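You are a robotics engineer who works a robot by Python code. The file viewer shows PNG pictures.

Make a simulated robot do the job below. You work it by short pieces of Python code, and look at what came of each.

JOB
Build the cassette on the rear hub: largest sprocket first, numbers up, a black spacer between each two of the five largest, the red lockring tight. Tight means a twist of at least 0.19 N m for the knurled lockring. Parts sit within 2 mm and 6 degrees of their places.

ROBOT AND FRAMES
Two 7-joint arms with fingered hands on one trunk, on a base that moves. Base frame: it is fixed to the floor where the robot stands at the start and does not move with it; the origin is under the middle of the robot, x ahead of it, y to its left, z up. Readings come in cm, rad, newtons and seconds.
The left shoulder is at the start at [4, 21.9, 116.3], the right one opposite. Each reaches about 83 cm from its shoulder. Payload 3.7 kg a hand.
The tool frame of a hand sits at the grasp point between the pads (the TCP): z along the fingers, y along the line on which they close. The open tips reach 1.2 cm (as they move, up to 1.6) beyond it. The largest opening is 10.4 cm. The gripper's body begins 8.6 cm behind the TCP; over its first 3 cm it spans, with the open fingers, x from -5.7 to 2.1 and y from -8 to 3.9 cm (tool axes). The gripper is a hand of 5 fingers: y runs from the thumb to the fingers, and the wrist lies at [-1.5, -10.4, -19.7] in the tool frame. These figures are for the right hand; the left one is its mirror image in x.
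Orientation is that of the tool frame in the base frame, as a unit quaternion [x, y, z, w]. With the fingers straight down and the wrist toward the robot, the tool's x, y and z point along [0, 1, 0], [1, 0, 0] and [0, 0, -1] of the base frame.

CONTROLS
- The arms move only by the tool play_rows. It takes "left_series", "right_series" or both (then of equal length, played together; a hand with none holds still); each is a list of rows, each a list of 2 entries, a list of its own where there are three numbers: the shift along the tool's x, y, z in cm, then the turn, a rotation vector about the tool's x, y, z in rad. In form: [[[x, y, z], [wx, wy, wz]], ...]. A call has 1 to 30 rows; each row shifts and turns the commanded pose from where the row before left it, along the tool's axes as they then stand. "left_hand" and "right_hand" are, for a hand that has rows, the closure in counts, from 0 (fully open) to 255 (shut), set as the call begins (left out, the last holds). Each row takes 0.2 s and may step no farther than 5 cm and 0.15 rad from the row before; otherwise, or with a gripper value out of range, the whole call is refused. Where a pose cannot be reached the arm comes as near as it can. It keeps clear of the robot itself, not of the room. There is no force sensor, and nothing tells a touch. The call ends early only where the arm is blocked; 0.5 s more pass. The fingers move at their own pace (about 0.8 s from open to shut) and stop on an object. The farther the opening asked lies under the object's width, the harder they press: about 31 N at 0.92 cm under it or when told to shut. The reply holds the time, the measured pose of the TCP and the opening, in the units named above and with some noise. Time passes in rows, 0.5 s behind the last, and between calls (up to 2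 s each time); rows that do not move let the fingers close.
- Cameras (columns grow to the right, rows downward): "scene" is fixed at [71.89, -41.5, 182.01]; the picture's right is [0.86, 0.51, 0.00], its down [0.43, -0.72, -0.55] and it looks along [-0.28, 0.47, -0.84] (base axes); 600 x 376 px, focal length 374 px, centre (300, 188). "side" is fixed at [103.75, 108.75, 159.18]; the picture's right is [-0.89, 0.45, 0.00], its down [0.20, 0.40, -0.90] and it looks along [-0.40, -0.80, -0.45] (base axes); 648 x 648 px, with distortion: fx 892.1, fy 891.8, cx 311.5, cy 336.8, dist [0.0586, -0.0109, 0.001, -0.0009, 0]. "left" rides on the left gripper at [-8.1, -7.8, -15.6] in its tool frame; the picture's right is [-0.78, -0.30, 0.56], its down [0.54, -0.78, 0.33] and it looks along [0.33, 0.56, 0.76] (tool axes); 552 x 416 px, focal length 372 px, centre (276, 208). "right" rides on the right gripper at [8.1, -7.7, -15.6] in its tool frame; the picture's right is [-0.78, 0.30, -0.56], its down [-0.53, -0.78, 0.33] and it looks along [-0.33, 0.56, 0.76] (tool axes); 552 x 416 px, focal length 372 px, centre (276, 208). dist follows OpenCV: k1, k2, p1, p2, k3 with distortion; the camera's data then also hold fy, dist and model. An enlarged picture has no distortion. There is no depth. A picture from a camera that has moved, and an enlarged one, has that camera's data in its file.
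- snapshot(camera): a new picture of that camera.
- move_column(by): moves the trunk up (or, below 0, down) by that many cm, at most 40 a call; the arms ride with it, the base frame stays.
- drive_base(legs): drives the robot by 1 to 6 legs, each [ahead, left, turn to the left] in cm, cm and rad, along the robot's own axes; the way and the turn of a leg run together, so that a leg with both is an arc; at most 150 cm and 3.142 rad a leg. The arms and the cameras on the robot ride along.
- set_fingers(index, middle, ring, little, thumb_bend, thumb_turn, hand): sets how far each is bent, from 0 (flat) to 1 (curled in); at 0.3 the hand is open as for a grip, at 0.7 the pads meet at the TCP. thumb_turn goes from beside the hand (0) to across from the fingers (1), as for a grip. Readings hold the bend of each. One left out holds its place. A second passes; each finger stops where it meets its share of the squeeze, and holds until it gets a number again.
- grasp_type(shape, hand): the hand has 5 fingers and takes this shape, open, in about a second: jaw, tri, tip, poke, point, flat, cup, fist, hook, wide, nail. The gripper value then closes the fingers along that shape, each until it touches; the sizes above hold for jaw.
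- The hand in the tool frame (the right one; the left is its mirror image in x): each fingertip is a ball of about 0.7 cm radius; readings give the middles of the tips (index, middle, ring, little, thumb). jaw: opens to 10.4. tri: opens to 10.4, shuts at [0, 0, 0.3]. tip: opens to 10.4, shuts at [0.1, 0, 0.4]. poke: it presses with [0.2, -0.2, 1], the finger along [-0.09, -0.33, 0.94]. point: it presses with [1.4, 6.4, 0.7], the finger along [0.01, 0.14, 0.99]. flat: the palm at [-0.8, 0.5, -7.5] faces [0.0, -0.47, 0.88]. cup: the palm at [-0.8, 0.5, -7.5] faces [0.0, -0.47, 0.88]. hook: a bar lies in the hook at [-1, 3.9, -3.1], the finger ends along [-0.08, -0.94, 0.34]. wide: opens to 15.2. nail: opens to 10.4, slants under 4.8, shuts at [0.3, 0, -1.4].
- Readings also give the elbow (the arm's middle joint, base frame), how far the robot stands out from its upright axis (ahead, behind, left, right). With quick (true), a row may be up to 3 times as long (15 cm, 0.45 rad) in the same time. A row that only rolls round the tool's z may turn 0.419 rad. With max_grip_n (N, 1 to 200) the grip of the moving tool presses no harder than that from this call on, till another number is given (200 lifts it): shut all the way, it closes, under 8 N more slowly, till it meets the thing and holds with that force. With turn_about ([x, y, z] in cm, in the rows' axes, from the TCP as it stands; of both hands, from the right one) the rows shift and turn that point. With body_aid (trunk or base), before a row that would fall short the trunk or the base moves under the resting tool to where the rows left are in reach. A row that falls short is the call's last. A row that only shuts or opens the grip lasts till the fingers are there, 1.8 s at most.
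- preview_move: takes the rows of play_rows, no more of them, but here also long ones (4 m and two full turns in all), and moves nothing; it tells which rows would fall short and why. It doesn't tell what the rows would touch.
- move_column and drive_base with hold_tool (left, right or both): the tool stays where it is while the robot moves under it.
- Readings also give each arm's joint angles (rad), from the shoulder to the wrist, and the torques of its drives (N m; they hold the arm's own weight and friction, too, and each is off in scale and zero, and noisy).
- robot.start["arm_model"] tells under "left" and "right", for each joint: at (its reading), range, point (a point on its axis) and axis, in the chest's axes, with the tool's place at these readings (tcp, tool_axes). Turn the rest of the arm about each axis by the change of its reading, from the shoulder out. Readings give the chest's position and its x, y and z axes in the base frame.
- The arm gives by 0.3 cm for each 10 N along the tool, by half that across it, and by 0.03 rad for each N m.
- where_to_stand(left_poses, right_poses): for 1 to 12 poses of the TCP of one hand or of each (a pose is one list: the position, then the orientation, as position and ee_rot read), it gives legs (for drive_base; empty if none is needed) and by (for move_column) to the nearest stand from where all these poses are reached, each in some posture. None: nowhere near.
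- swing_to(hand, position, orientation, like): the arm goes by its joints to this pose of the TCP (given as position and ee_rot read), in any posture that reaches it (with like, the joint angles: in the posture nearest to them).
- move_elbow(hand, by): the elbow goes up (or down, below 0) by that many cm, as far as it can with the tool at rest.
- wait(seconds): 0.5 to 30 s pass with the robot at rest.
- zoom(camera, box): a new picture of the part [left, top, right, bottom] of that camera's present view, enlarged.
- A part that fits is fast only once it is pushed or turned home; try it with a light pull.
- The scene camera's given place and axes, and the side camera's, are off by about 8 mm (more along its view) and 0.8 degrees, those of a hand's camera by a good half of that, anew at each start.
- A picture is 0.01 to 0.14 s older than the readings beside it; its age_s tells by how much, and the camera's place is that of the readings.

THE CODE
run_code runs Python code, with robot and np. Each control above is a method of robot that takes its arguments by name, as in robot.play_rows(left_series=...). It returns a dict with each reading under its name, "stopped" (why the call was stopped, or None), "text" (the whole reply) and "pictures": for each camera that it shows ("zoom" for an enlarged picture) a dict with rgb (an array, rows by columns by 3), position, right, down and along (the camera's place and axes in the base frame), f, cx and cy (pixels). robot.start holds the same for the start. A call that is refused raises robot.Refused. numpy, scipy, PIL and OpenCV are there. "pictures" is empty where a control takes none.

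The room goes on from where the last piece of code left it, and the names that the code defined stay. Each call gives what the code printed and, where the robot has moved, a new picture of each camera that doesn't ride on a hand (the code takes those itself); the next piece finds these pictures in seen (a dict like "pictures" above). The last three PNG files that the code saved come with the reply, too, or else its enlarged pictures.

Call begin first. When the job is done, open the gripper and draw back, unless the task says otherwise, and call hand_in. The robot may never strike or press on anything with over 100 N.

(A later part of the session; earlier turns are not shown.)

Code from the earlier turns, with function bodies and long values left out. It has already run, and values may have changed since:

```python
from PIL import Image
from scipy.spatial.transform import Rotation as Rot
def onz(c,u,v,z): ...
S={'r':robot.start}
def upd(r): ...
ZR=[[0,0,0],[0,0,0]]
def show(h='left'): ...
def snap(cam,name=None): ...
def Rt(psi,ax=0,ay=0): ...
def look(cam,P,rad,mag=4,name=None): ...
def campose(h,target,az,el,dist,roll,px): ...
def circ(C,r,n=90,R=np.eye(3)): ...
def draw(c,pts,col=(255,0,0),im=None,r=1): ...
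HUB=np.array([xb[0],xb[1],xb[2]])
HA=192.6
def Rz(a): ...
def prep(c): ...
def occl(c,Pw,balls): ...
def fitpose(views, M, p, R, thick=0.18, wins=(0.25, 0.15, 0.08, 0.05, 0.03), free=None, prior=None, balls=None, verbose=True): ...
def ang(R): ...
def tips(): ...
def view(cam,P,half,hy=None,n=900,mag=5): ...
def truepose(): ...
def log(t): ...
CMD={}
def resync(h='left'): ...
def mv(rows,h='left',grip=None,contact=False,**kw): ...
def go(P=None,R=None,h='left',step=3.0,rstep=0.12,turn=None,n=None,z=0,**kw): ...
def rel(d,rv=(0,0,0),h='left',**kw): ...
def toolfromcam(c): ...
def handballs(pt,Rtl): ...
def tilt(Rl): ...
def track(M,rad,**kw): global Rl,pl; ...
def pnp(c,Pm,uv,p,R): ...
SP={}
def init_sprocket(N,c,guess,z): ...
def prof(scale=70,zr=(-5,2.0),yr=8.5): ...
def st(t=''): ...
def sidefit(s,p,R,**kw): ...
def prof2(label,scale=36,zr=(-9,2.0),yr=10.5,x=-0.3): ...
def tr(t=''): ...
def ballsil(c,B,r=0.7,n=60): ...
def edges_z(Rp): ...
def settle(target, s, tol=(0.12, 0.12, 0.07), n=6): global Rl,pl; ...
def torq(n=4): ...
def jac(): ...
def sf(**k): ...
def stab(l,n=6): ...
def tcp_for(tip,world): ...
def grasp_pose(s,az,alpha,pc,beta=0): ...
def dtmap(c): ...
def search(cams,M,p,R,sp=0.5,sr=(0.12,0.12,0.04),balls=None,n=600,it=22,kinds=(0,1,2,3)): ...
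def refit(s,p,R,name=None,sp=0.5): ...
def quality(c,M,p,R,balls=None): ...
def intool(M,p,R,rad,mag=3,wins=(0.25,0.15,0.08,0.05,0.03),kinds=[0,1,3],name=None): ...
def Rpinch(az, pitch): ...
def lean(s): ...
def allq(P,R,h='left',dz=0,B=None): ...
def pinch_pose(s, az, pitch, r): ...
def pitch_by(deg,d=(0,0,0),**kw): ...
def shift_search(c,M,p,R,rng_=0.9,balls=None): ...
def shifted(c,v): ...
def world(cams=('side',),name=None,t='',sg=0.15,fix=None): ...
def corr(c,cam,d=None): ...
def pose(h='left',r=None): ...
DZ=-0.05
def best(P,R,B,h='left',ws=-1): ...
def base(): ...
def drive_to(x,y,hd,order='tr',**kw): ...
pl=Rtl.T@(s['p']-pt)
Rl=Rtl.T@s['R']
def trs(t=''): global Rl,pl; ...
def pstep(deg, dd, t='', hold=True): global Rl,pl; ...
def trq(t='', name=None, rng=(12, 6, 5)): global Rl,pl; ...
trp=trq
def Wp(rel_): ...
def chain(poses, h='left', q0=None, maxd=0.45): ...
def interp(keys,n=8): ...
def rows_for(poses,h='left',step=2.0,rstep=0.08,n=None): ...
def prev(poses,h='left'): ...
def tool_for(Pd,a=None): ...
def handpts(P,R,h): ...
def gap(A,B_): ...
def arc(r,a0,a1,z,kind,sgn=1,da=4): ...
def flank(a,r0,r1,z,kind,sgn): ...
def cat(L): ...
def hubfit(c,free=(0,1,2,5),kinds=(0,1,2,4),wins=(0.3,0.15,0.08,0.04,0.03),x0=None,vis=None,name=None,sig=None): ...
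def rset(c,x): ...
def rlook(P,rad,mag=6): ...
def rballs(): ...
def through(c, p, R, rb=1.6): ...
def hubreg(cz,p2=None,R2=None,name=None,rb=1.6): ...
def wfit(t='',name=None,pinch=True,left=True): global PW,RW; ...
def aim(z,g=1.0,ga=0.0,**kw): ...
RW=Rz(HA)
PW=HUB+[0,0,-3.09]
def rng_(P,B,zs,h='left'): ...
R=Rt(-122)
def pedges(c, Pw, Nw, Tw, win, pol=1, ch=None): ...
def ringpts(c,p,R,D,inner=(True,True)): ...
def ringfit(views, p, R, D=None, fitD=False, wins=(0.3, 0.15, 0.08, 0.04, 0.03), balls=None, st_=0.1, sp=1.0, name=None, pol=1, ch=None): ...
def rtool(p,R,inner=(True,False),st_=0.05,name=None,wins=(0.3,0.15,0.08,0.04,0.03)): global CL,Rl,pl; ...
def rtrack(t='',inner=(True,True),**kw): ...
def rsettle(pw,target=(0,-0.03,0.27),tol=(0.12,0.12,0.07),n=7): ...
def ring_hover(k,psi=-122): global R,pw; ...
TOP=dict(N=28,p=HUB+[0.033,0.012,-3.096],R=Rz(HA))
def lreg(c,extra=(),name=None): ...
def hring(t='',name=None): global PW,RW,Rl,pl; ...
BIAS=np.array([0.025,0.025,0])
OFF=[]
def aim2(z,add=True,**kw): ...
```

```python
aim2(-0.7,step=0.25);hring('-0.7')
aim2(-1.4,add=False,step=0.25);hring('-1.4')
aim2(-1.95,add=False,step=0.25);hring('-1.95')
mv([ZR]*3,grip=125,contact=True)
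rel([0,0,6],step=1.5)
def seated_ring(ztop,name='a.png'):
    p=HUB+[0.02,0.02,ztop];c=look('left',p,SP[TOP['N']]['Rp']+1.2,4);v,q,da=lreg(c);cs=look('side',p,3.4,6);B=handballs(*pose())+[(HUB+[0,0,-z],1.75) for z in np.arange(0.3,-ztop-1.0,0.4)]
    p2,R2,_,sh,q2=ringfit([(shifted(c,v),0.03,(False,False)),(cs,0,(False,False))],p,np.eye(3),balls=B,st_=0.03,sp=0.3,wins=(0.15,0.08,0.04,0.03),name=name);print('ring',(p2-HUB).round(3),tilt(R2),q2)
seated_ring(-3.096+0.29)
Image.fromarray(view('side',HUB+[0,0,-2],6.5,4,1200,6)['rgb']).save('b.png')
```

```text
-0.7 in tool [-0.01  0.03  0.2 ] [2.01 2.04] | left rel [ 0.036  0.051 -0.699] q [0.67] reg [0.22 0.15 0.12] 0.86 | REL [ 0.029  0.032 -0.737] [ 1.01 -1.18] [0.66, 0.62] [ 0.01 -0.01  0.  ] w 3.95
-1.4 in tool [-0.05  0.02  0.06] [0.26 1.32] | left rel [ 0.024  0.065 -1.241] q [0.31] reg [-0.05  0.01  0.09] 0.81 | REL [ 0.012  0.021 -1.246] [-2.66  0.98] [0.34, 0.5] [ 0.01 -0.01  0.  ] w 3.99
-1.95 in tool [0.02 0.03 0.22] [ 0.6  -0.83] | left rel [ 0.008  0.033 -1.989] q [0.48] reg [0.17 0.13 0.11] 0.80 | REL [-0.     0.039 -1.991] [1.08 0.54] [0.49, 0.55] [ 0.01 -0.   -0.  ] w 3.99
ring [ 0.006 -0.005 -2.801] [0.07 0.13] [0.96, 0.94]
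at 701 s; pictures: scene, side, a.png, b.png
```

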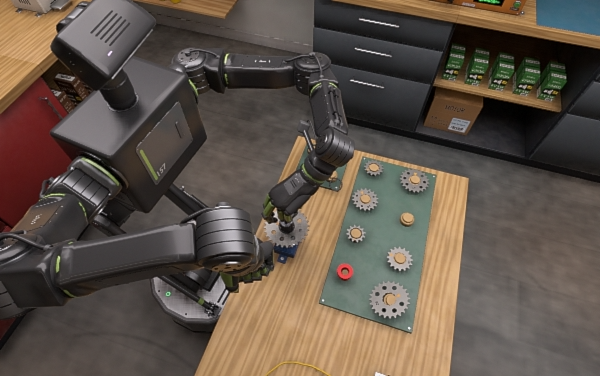

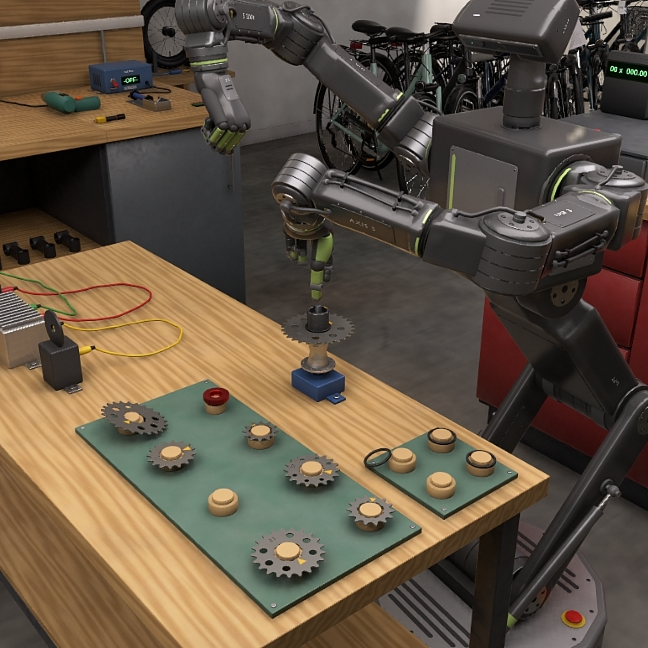

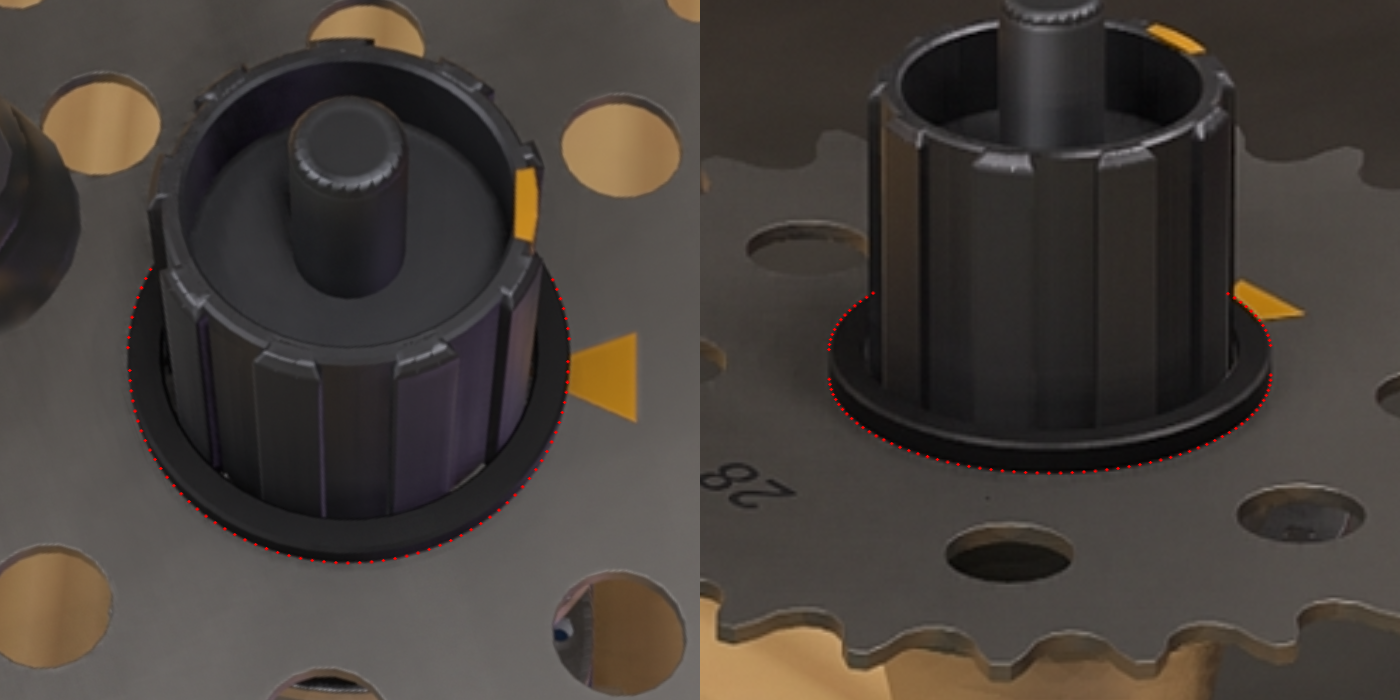

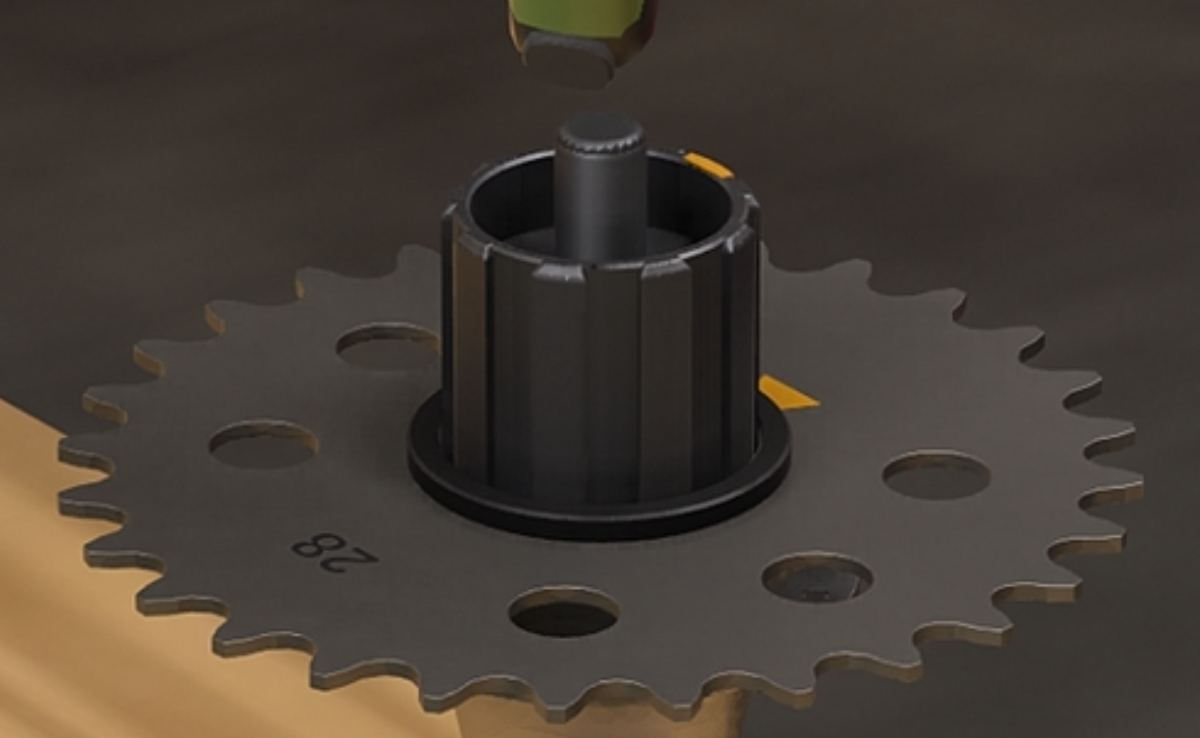

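```python
resync('left');resync('right')
rel([0,0,12],step=3)
R0=CMD['left'][1];p0=CMD['left'][0];P1=Wp([44,30,118])
poses=[(p0+(P1-p0)*t,Rt(-122+102*t)) for t in np.linspace(0.1,1,10)];prev(poses);mv(rows_for(poses,step=3,rstep=0.12),grip=214,max_grip_n=7);show()
go(Wp([36,-30,121]),None,h='right');show('right')
cd=corr(snap('side'),'side');print('table corner',onz(cd,130,241,85.67).round(0),'black box',onz(cd,62,385,85.67).round(0),'supply',onz(cd,20,362,85.67).round(0))
s=SP[24]
for az in(177,195):
  for B in[(23.5,-30.5,-0.45,116),(22,-28,-0.45,116),(22,-28,-0.6,116),(23,-31,-0.6,116)]:
    o=[]
    for pitch,dd,dz in((45,-3,0.9),(45,0,0),(35,0,1),(25,0,2),(25,1,4),(40,8,12)):
        P,R,d=pinch_pose(s,az,pitch,3.7);o.append(best(P+Rz(az)[:,0]*dd+[0,0,dz],R,B)[0])
    print(az,B,o)
for az in(-37,-19):
  res=[]
  for x in(-8,-2,4):
   for y in(-16,-8,0,8,16):
    for hd_ in(-0.4,-0.2,0,0.2):
      o=[]
      for pitch,zz in((0,104),(-3,100),(8,99.5)):
            R=Rpinch(az,pitch);P=np.array([HUB[0],HUB[1],zz])-R@[0,0,4.1];o.append(best(P,R,(x,y,hd_,116)))
      res.append((min(k[0] for k in o),(x,y,hd_),o[1][1],o[1][2]))
  res.sort(key=lambda t:-t[0]);print(az)
  for r_ in res[:7]: print(r_)
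```

```text
every row is in reach
left fingertips at the last pose, as now bent (base frame): [[48.2, 22.3, 117.3], [48.9, 23.9, 117.3], [45.6, 26.8, 123.2], [45.8, 28.0, 123.9], [42.1, 25.5, 117.4]]
left p [ 45.46  24.73 117.96] yaw -19.79 z [-0.0033 -0.0023 -1.    ] w 1.87 q [ 2.09  1.21 -1.46  1.81  1.77 -1.46  0.22] elb [ 15.  42. 122.]
right p [ 43.14 -35.95 121.01] yaw 124.98 z [ 0.3189 -0.3417 -0.8841] w 0.02 q [ 2.68  0.94 -2.12  1.71 -0.76  1.79  1.76] elb [ 23. -55. 133.]
table corner [ 55. -87.  86.] black box [ 84. -26.  86.] supply [ 89. -37.  86.]
177 (23.5, -30.5, -0.45, 116) [0.52, 0.54, 0.51, 0.33, 0.36, 0.39]
177 (22, -28, -0.45, 116) [0.54, 0.53, 0.49, 0.28, 0.3, 0.37]
177 (22, -28, -0.6, 116) [0.61, 0.55, 0.53, 0.37, 0.39, 0.45]
177 (23, -31, -0.6, 116) [0.64, 0.59, 0.57, 0.4, 0.42, 0.48]
195 (23.5, -30.5, -0.45, 116) [0.58, 0.61, 0.48, 0.31, 0.33, 0.43]
195 (22, -28, -0.45, 116) [0.57, 0.59, 0.47, 0.29, 0.31, 0.4]
195 (22, -28, -0.6, 116) [0.6, 0.61, 0.5, 0.35, 0.37, 0.53]
195 (23, -31, -0.6, 116) [0.59, 0.62, 0.52, 0.35, 0.37, 0.56]
-37
(0.61, (-8, 16, -0.2), array([ 1.36,  0.25, -1.59,  1.87,  0.42, -1.25, -1.79]), array([ 31.,  36., 110.]))
(0.58, (-8, 0, 0.2), array([ 1.09,  0.28, -1.31,  1.93,  0.53, -1.08, -2.37]), array([ 17.,  35., 102.]))
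(0.58, (-8, 8, 0), array([ 1.09,  0.25, -1.31,  1.93,  0.39, -1.23, -2.2 ]), array([ 24.,  36., 102.]))
(0.49, (-2, 16, -0.2), array([ 1.11,  0.18, -1.4 ,  2.02,  0.26, -1.5 , -1.93]), array([ 35.,  34., 102.]))
(0.48, (-8, -8, 0.2), array([ 1.12,  0.54, -1.3 ,  2.03,  0.66, -0.95, -2.45]), array([ 14.,  34., 104.]))
(0.47, (-8, 16, -0.4), array([ 1.1 ,  0.44, -1.31,  2.03,  0.29, -1.44, -1.94]), array([ 33.,  35., 103.]))
(0.45, (-8, -16, 0.2), array([ 1.23,  0.8 , -1.4 ,  2.05,  0.83, -0.73, -2.54]), array([  9.,  31., 108.]))
-19
(0.54, (-8, 16, -0.4), array([ 1.76,  0.14, -1.99,  1.87,  0.68, -1.47, -1.12]), array([ 34.,  25., 121.]))
(0.52, (-8, 8, -0.2), array([ 1.64,  0.21, -1.87,  1.98,  0.53, -1.47, -1.29]), array([ 32.,  27., 118.]))
(0.48, (-8, 0, 0.2), array([ 1.31,  0.11, -1.57,  1.9 ,  0.37, -1.35, -1.8 ]), array([ 21.,  30., 108.]))
(0.45, (-8, 0, 0), array([ 1.14,  0.29, -1.4 ,  2.06,  0.27, -1.52, -1.87]), array([ 24.,  29., 103.]))
(0.44, (-8, -8, 0.2), array([ 1.08,  0.34, -1.32,  2.06,  0.33, -1.34, -2.08]), array([ 16.,  28., 102.]))
(0.44, (-8, 8, 0), array([ 1.3 ,  0.05, -1.56,  1.83,  0.34, -1.5 , -1.7 ]), array([ 27.,  29., 108.]))
(0.41, (-2, 0, 0.2), array([ 1.14,  0.1 , -1.49,  2.09,  0.25, -1.57, -1.86]), array([ 26.,  29., 103.]))
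at 708 s; pictures: scene, side
```

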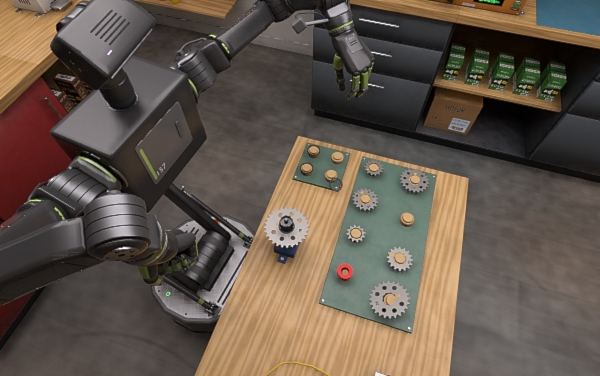

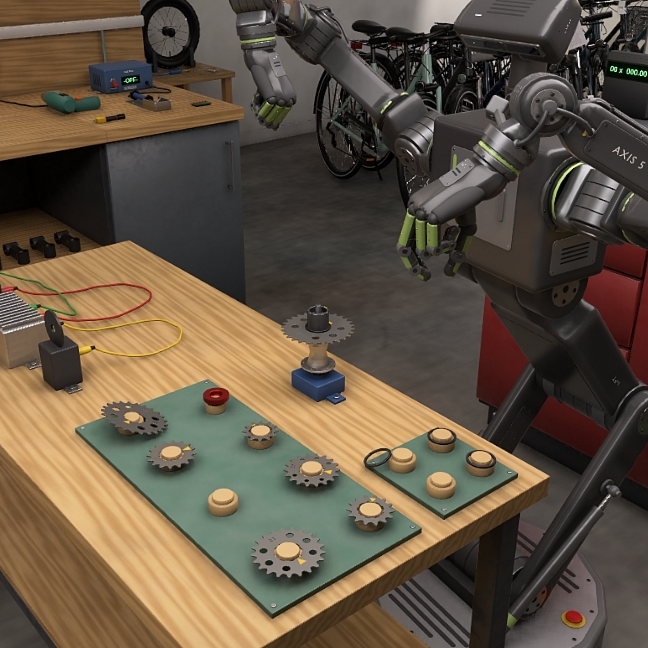

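```python
drive_to(15,-27,-0.55);drive_to(22.5,-30.5,-0.55)
show();show('right')
P,R,d=pinch_pose(s,185,45,3.7);print(allq(P,R))
Pa=P-3.2*d
p0,R0=CMD['left'][:2];P1=np.array([79,-9,108.]);rv=Rot.from_matrix(R@R0.T).as_rotvec()
poses=[(p0+(P1-p0)*t,Rot.from_rotvec(rv*t).as_matrix()@R0) for t in np.linspace(0.125,1,8)]+[(Pa+[0,0,3.5],R),(P,R)]
prev(poses)
```

```text
base [ 15.22  -27.02   -0.532] chest [15.42, -26.92, 115.87]
base [ 22.66  -30.63   -0.552] chest [22.44, -30.21, 115.89]
left p [ 76.06 -27.76 117.98] yaw -57.26 z [-0.005   0.0027 -1.    ] w 1.87 q [ 2.08  1.21 -1.46  1.81  1.77 -1.46  0.22] elb [ 62.   5. 123.]
right p [ 37.31 -74.57 121.15] yaw 87.64 z [ 0.0487 -0.461  -0.8861] w 0.02 q [ 2.68  0.94 -2.12  1.71 -0.76  1.79  1.76] elb [ 10. -77. 134.]
[(0.59, [1.74, 0.19, 1.97, 1.3, -1.93, -1.35, -0.76], [67.0, -23.0, 120.0]), (0.59, [1.74, 0.19, 1.97, 1.3, 1.21, 1.35, 2.38], [67.0, -23.0, 120.0])]
every row is in reach
left fingertips at the last pose, as now bent (base frame): [[81.4, -7.5, 87.8], [81.2, -5.7, 87.7], [83.7, -3.7, 93.6], [84.0, -2.5, 94.0], [79.0, -6.6, 90.2]]
at 714 s; pictures: scene, side
```

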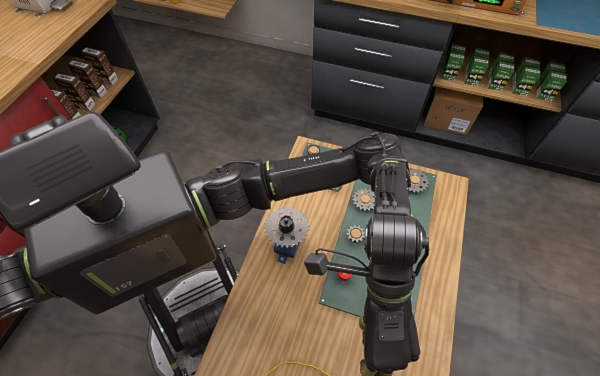

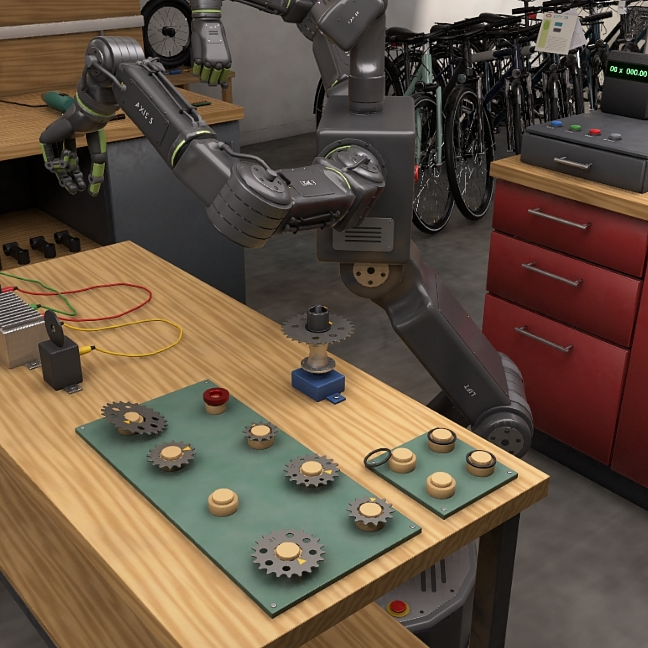

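```python
mv(rows_for(poses[:8],step=3,rstep=0.09),grip=214);show()
go(Pa+[0,0,3.5],R,step=2);show()
refit(s,s['p'],s['R'],sp=0.4)
P,R,d=pinch_pose(s,185,45,3.7);Pa=P-3.0*d;n=s['R'][:,2]
go(Pa+[0,0,1.0],R,step=1);go(Pa,R,step=0.5)
print('want',(R.T@(s['p']-P)).round(2));trs('pre');show()
Image.fromarray(view('side',(81,-7,90),8,5.5,1200,6)['rgb']).save('a.png')
```

```text
left p [ 78.62  -9.11 107.99] yaw 1.64 z [-0.7047 -0.0803 -0.705 ] w 1.87 q [ 1.95  1.32 -1.62  1.36  1.72 -1.98  0.7 ] elb [ 61.   7. 120.]
left p [83.52 -6.25 94.37] yaw 1.65 z [-0.7002 -0.0802 -0.7094] w 1.87 q [ 1.64  1.29 -1.7   1.14  1.72 -1.61  0.47] elb [ 62.   6. 117.]
fit n [407, 634] med mm [0.073, 0.074] shifts [[-0.019, -0.068, 0.165], [0.0, 0.0, -0.0]]
[76.83670835 -6.57759039 88.16966317] [-19.42   0.81] 46.69858632615257
want [-0.   -1.66  3.69]
pre c [-0.   -3.04  6.69] droop -25.5 roll -0.1 yaw 43.4 | tips [(7.75, -1.46), (7.71, -1.57), (6.25, 1.46)] | world [76.69 -6.67 87.98] ang 46.7 [-19.36   0.78] q0.84
left p [83.51 -6.04 90.51] yaw 1.65 z [-0.7002 -0.0802 -0.7094] w 1.87 q [ 1.54  1.28 -1.72  1.13  1.74 -1.52  0.45] elb [ 62.   6. 116.]
at 724 s; pictures: scene, side, a.png
```

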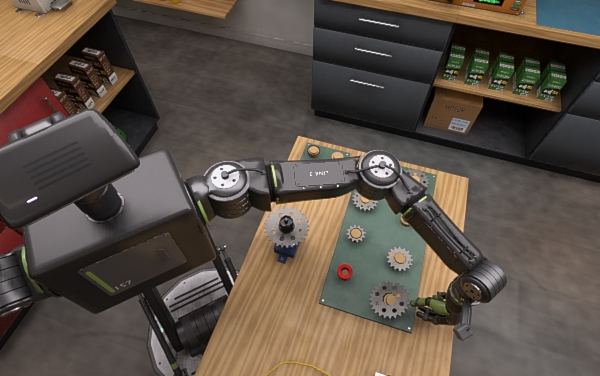

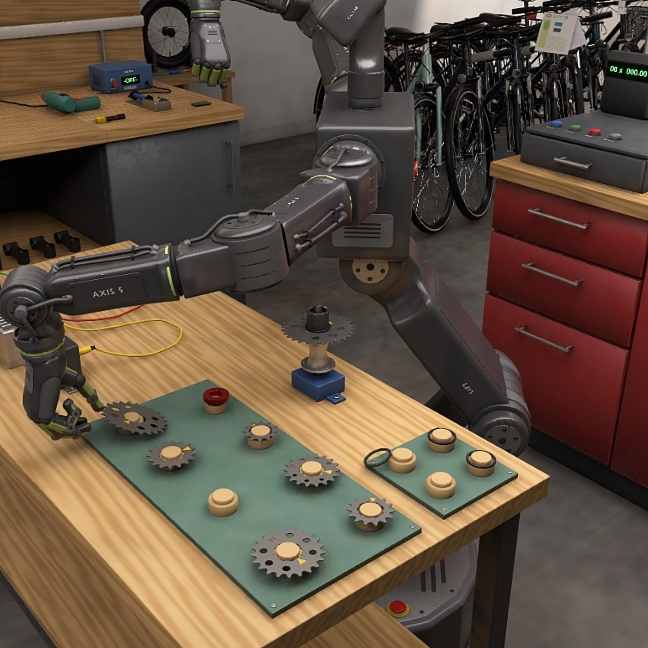

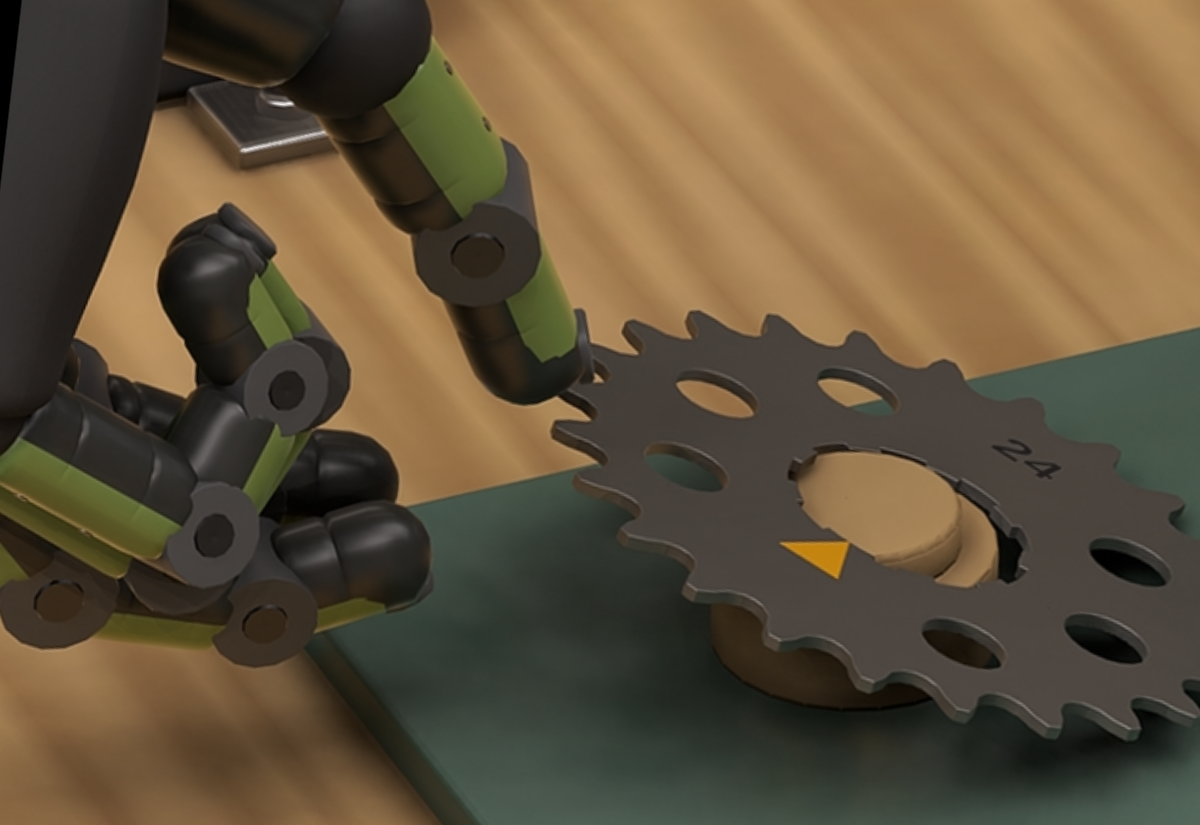

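```python
def pinch_err(r):
    tp=tips()-[0,0,DZ];loc=(tp-pl)@Rl;m=((loc[0]+loc[1])/2+loc[4])/2
    return np.hypot(*m[:2])-r,-0.09-m[2]
e,hh=pinch_err(3.95);rel((e-1.3)*d+hh*n,step=0.5,contact=True);trs('mid')
e,hh=pinch_err(3.95);rel(e*d+hh*n*0.7,step=0.4,contact=True);trs('in');print(pinch_err(3.95))
Image.fromarray(view('side',(81,-7,90),8,5.5,1200,6)['rgb']).save('a.png')
```

```text
mid c [ 0.01 -2.51  4.94] droop -25.5 roll -0.0 yaw 43.4 | tips [(5.96, -1.72), (5.92, -1.84), (4.45, 1.2)] | world [76.73 -6.71 88.14] ang 46.8 [-19.49   0.76] q0.87
in c [-0.06 -1.92  4.  ] droop -25.5 roll 0.0 yaw 43.5 | tips [(4.86, -1.6), (4.85, -1.71), (3.34, 1.32)] | world [76.61 -6.74 88.12] ang 46.7 [-19.49   0.92] q0.90
(np.float64(0.10804498498298809), np.float64(0.0741611734369427))
at 726 s; pictures: scene, side, a.png
```

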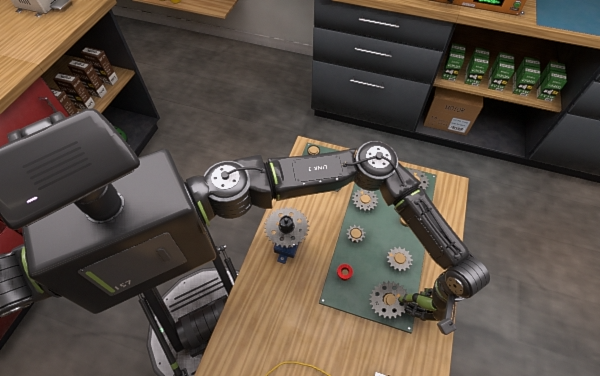

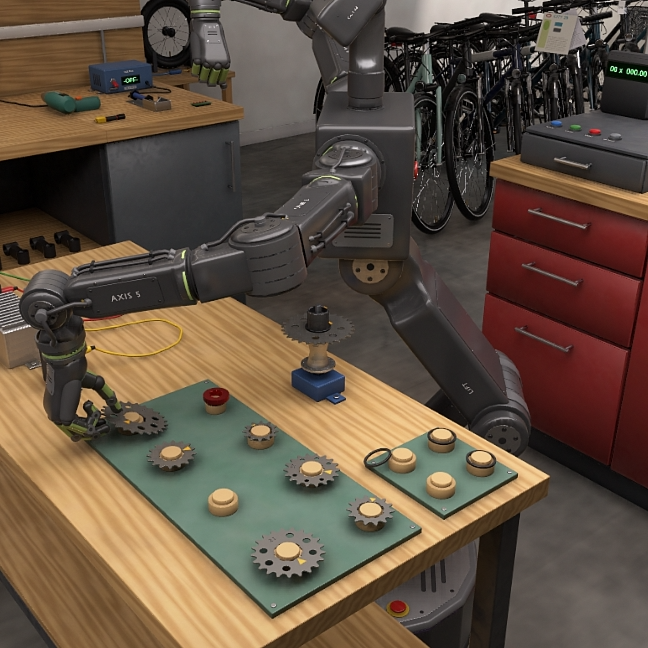

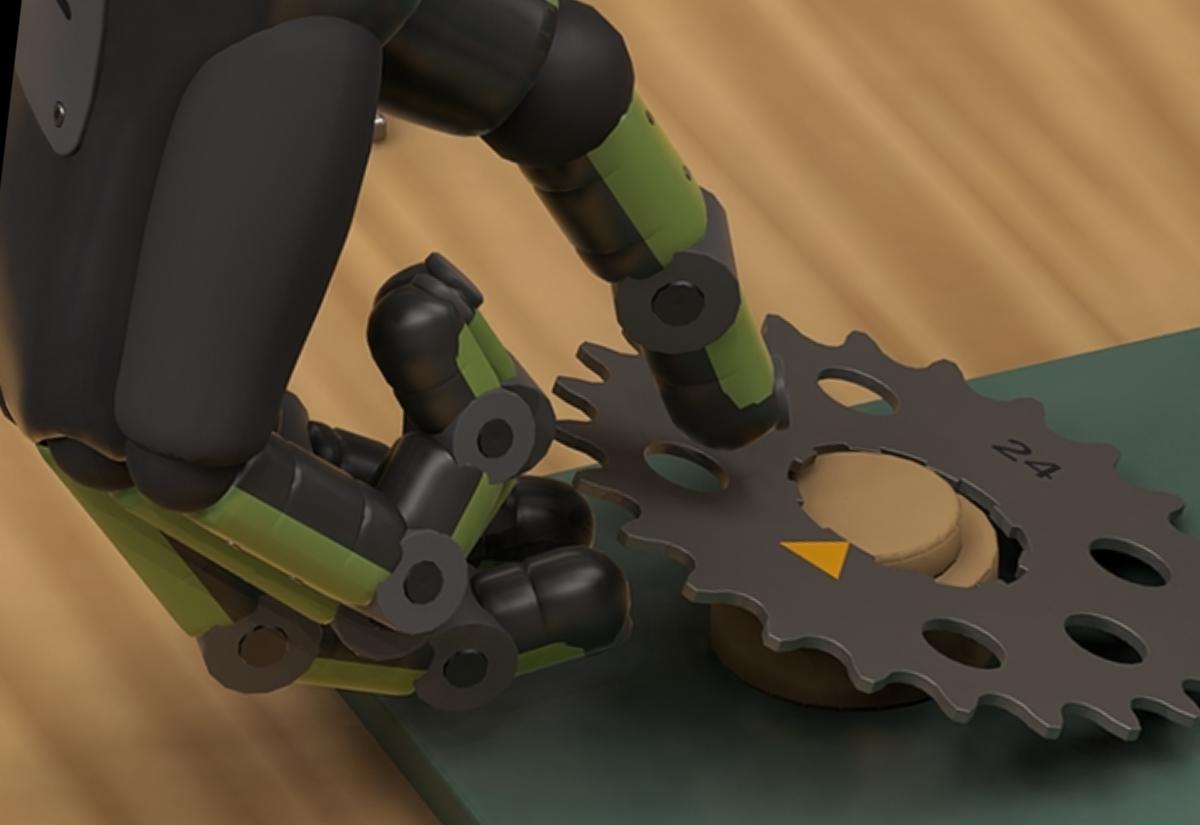

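```python
rel(0.2*d+0.07*n,contact=True);trs('in');print(pinch_err(3.95))
mv([ZR]*2,grip=255,contact=True,max_grip_n=7);trp('7N')
mv([ZR]*2,grip=255,contact=True,max_grip_n=12);trp('12N');st()
pstep(8,[-0.1,0,0.4],'a');pstep(8,[-0.1,0,0.4],'b');pstep(4,[-0.1,0,0.5],'c');st();show()
Image.fromarray(view('side',(79,-7,90),8,5.5,1200,6)['rgb']).save('a.png')
```

```text
in c [-0.07 -1.76  3.8 ] droop -25.5 roll -0.0 yaw 43.4 | tips [(4.61, -1.54), (4.61, -1.65), (3.1, 1.38)] | world [76.59 -6.77 88.05] ang 46.7 [-19.45   0.88] q0.85
(np.float64(-0.13550134557919913), np.float64(0.014813609574553993))
7N c [-0.12 -1.79  3.76] droop -24.7 roll 0.6 yaw 43.6 | tips [(3.98, -0.84), (4.13, -0.77), (3.7, 0.48)] | world [76.59 -6.79 88.1 ] ang 47.0 [-20.15   1.36] q0.88
12N c [-0.14 -1.84  3.76] droop -24.4 roll 1.2 yaw 43.4 | tips [(4.08, -0.85), (4.13, -0.74), (3.49, 0.5)] | world [76.57 -6.81 88.14] ang 46.8 [-20.5    1.99] q0.85
 w 0.0 p [80.63, -6.22, 89.18] tips [[-0.94, 0.58, 0.41], [0.84, 0.51, 0.38], [2.51, -0.66, -6.43], [0.0, -0.85, 0.33]] bend [0.7, 0.7, 1.0, 1.0, 0.69, 1.0]
a c [-0.13 -1.19  4.01] droop -13.8 roll -2.1 yaw 41.1 | tips [(3.95, -0.71), (3.99, -0.83), (3.76, 0.4)] | world [76.49 -6.83 88.33] ang 48.0 [-22.66  -1.74] q0.83
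b c [-0.09 -0.45  4.13] droop -2.3 roll -2.2 yaw 40.0 | tips [(3.84, -0.73), (3.94, -0.76), (3.82, 0.51)] | world [76.48 -6.82 88.66] ang 48.5 [-25.79  -1.62] q0.83
c c [-0.15 -0.14  4.1 ] droop 2.9 roll -1.3 yaw 40.4 | tips [(3.77, -0.82), (3.87, -0.77), (3.86, 0.42)] | world [76.38 -6.81 89.32] ang 49.1 [-27.    -1.21] q0.84
 w 0.0 p [80.44, -6.38, 90.59] tips [[-0.91, 0.51, 0.33], [0.89, 0.42, 0.29], [2.49, -0.45, -6.58], [-0.04, -0.76, 0.22]] bend [0.7, 0.71, 1.0, 1.0, 0.69, 1.0]
left p [80.44 -6.38 90.89] yaw -0.56 z [-0.9002 -0.086  -0.427 ] w 0.0 q [ 1.46  1.11 -1.72  0.81  1.89 -1.8   0.3 ] elb [ 65.   1. 115.]
at 732 s; pictures: scene, side, a.png
```

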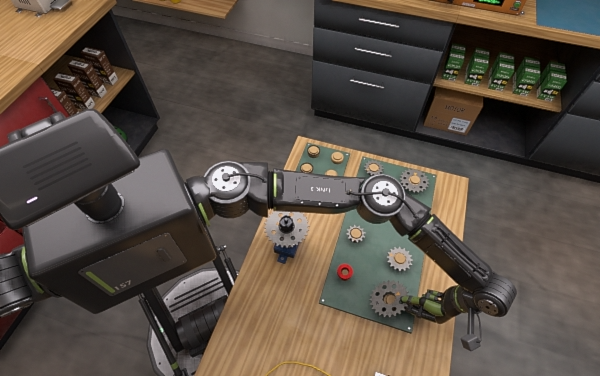

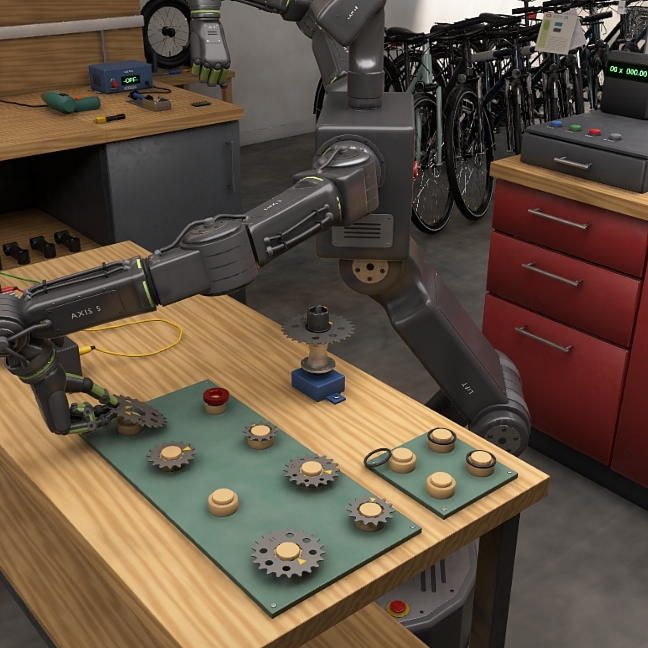

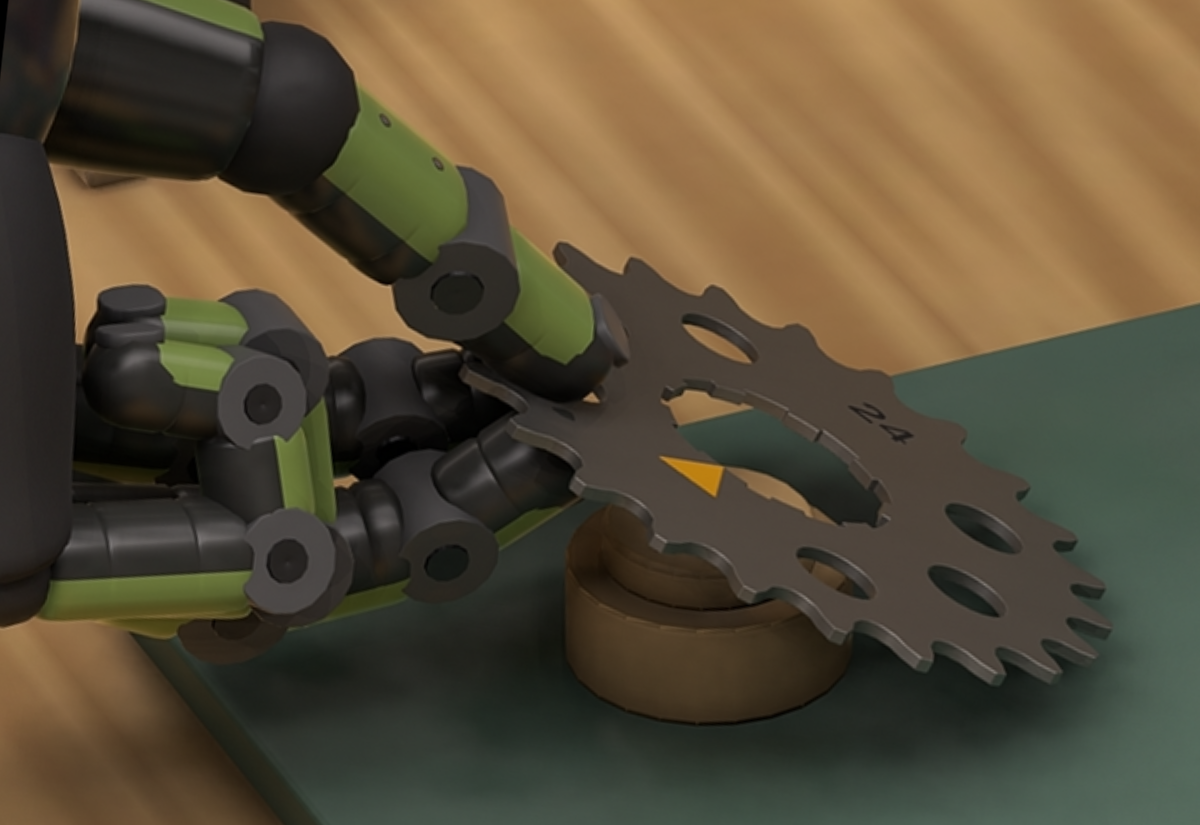

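```python
mv([ZR]*2,grip=255,contact=True,max_grip_n=200);trp('200');upd(robot.wait(seconds=1.5));trp('wait');st()
resync('left');p0=CMD['left'][0];hd=np.degrees(base()[2])
K=lambda x,y,z,a,p:[*Wp([x,y,z]),a+hd,p]
keys=[[*p0,185.4,25],[p0[0]-1,p0[1],94,185.4,26],[75,-8,101,182,32],K(36,36,105,190,42),K(37,25,107,125,48),K(39,15,107,65,45),K(43,6,108,25,30),K(48,0,109,-9,10),K(48,0,110,-15,-1)]
print(np.round(keys,0));o,v=chain(interp(keys));print(v);r=prev(interp(keys,3))
```

```text
200 c [ 0.02 -0.3   4.1 ] droop 0.2 roll -2.1 yaw 38.4 | tips [(3.81, -0.68), (3.85, -0.76), (3.79, 0.42)] | world [76.31 -6.64 89.46] ang 46.5 [-24.51  -1.74] q0.84
wait c [-0.07 -0.36  4.1 ] droop -1.7 roll -3.9 yaw 39.1 | tips [(3.78, -0.61), (3.83, -0.71), (3.84, 0.39)] | world [76.29 -6.72 89.52] ang 47.1 [-22.61  -3.43] q0.88
 w 0.0 p [80.45, -6.37, 90.6] tips [[-0.75, 0.41, 0.37], [0.92, 0.4, 0.36], [2.51, -0.48, -6.62], [-0.06, -0.64, 0.2]] bend [0.7, 0.71, 1.0, 1.0, 0.7, 1.0]
[[ 80.  -6.  91. 185.  25.]
 [ 79.  -6.  94. 185.  26.]
 [ 75.  -8. 101. 182.  32.]
 [ 72. -19. 105. 158.  42.]
 [ 67. -29. 107.  93.  48.]
 [ 64. -38. 107.  33.  45.]
 [ 62. -48. 108.  -7.  30.]
 [ 64. -56. 109. -41.  10.]
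 [ 64. -56. 110. -47.  -1.]]
0.14795172038395035
every row is in reach
left fingertips at the last pose, as now bent (base frame): [[64.0, -55.4, 109.3], [62.6, -56.5, 109.4], [56.7, -52.5, 110.0], [55.5, -53.0, 110.1], [63.3, -55.7, 110.4]]
at 735 s; pictures: scene, side, 2415_zoom.png, 2416_zoom.png, 2417_zoom.png
```

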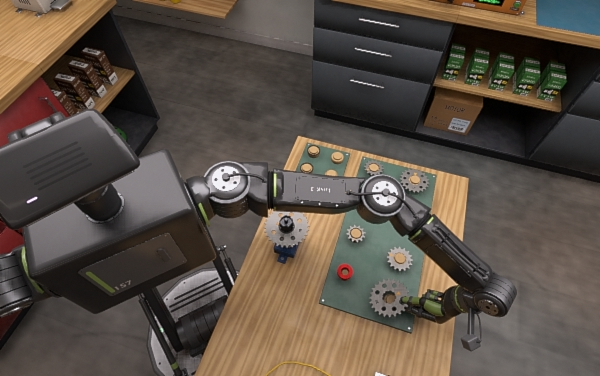

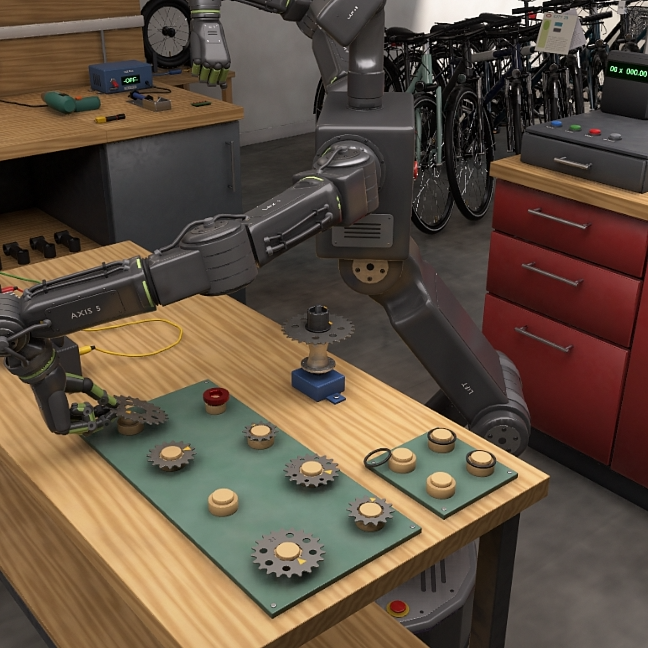

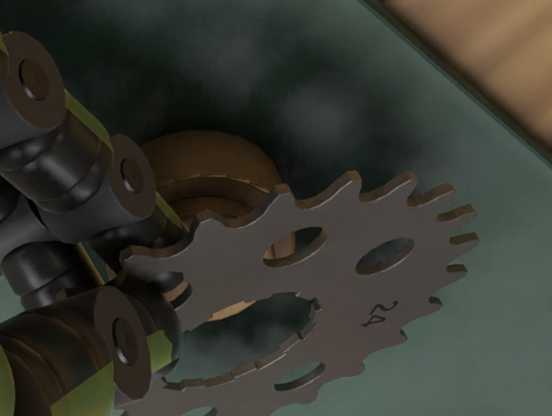

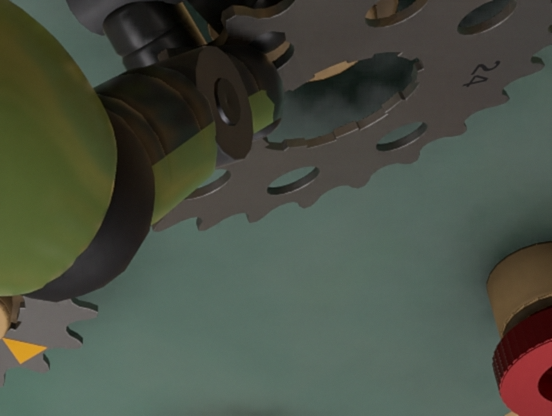

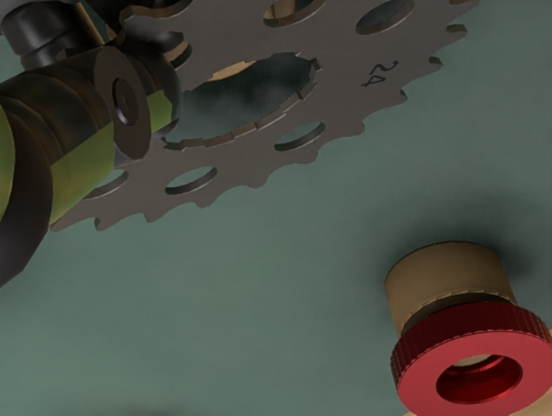

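```python
mv(rows_for(interp(keys[:3],4),step=1.2,rstep=0.06));show();trp('up')
mv(rows_for(interp(keys[2:5],5),step=1.5,rstep=0.08));show();trp('t1')
mv(rows_for(interp(keys[4:],5),step=1.5,rstep=0.08));show();trp('t2',name='a.png')
P,R=tool_for([HUB[0],HUB[1],100]);print(np.degrees(np.arctan2(R[1,2],R[0,2])))
res=[]
for x in(-10,-6,-2):
   for y in(-8,0,8,16):
    for hd_ in(-0.4,-0.2,0,0.2):
      B=(x,y,hd_,116);o=[best(*tool_for([HUB[0],HUB[1],zz]),B) for zz in(108,100)]
      bb=[]
      for az in(-150,-120,-90):
        for roll in range(180,360,30):
          Pq,Rq=campose('right',HUB,az,66,31,roll,(276,150));m=best(Pq,Rq,B,'right',1);g=gap(handpts(Pq,Rq,'right'),handpts(*tool_for([HUB[0],HUB[1],103]),'left'))
          if g>6: bb.append((m[0],az,roll,round(g,1)))
      res.append((min(min(k[0] for k in o),max(bb)[0]+0.1),B,o[1][0],o[1][1],max(bb)))
res.sort(key=lambda t:-t[0])
for r_ in res[:8]: print(r_)
```

```text
left p [ 74.93  -7.88 101.02] yaw 1.76 z [-0.8507 -0.0204 -0.5253] w 0.0 q [ 1.72  1.36 -1.65  1.38  1.81 -1.94  0.65] elb [ 61.   8. 118.]
up c [-0.06 -0.38  4.09] droop -1.9 roll -3.2 yaw 39.5 | tips [(3.76, -0.63), (3.82, -0.71), (3.8, 0.31)] | world [71.34 -8.12 99.04] ang 45.8 [-28.34  -4.1 ] q0.88
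left p [ 67.08 -28.79 106.96] yaw -86.43 z [-0.0413  0.6676 -0.7433] w 0.0 q [ 1.82  0.87 -1.5   1.87  1.81 -1.85  0.08] elb [ 67.  -5. 122.]
t1 c [-0.08 -0.42  4.08] droop -2.7 roll -1.7 yaw 40.0 | tips [(3.76, -0.64), (3.84, -0.68), (3.79, 0.32)] | world [ 66.92 -25.74 104.16] ang -35.9 [-4.13 40.52] q0.88
left p [ 63.44 -55.69 110.12] yaw -39.81 z [ 0.6838 -0.7294  0.0176] w 0.0 q [ 1.91  0.39 -1.76  2.22  0.82 -1.39 -1.41] elb [ 66. -20. 126.]
t2 c [-0.06 -0.43  4.1 ] droop -2.6 roll -1.8 yaw 40.0 | tips [(3.72, -0.63), (3.89, -0.75), (3.81, 0.31)] | world [ 66.39 -58.58 110.39] ang 173.1 [-1.31  3.8 ] q0.87
-27.291333487634695
(0.62, (-10, 16, -0.4, 116), 0.63, array([ 1.65,  0.32, -1.83,  1.88,  0.67, -1.37, -1.46]), (0.65, -90, 180, np.float64(6.9)))
(0.57, (-10, 0, 0.2, 116), 0.58, array([ 1.39,  0.17, -1.55,  1.83,  0.61, -1.17, -2.02]), (0.71, -90, 180, np.float64(6.9)))
(0.54, (-10, -8, 0.2, 116), 0.55, array([ 1.08,  0.37, -1.21,  1.97,  0.58, -1.26, -2.38]), (0.78, -90, 180, np.float64(6.9)))
(0.54, (-10, 8, -0.2, 116), 0.55, array([ 1.36,  0.36, -1.52,  1.97,  0.52, -1.43, -1.8 ]), (0.77, -90, 180, np.float64(6.9)))
(0.54, (-10, 8, 0, 116), 0.54, array([ 1.38,  0.14, -1.54,  1.8 ,  0.55, -1.32, -1.89]), (0.75, -90, 180, np.float64(6.9)))
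(0.53, (-6, 0, 0.2, 116), 0.54, array([ 1.1 ,  0.15, -1.31,  1.98,  0.45, -1.42, -2.2 ]), (0.65, -90, 210, np.float64(8.1)))
(0.53, (-6, 8, 0, 116), 0.53, array([ 1.36,  0.13, -1.56,  1.92,  0.52, -1.43, -1.81]), (0.73, -90, 180, np.float64(6.9)))
(0.53, (-6, 16, -0.4, 116), 0.54, array([ 1.7 ,  0.25, -1.88,  1.97,  0.7 , -1.44, -1.33]), (0.73, -90, 180, np.float64(6.9)))
at 753 s; pictures: scene, side, a.png
```

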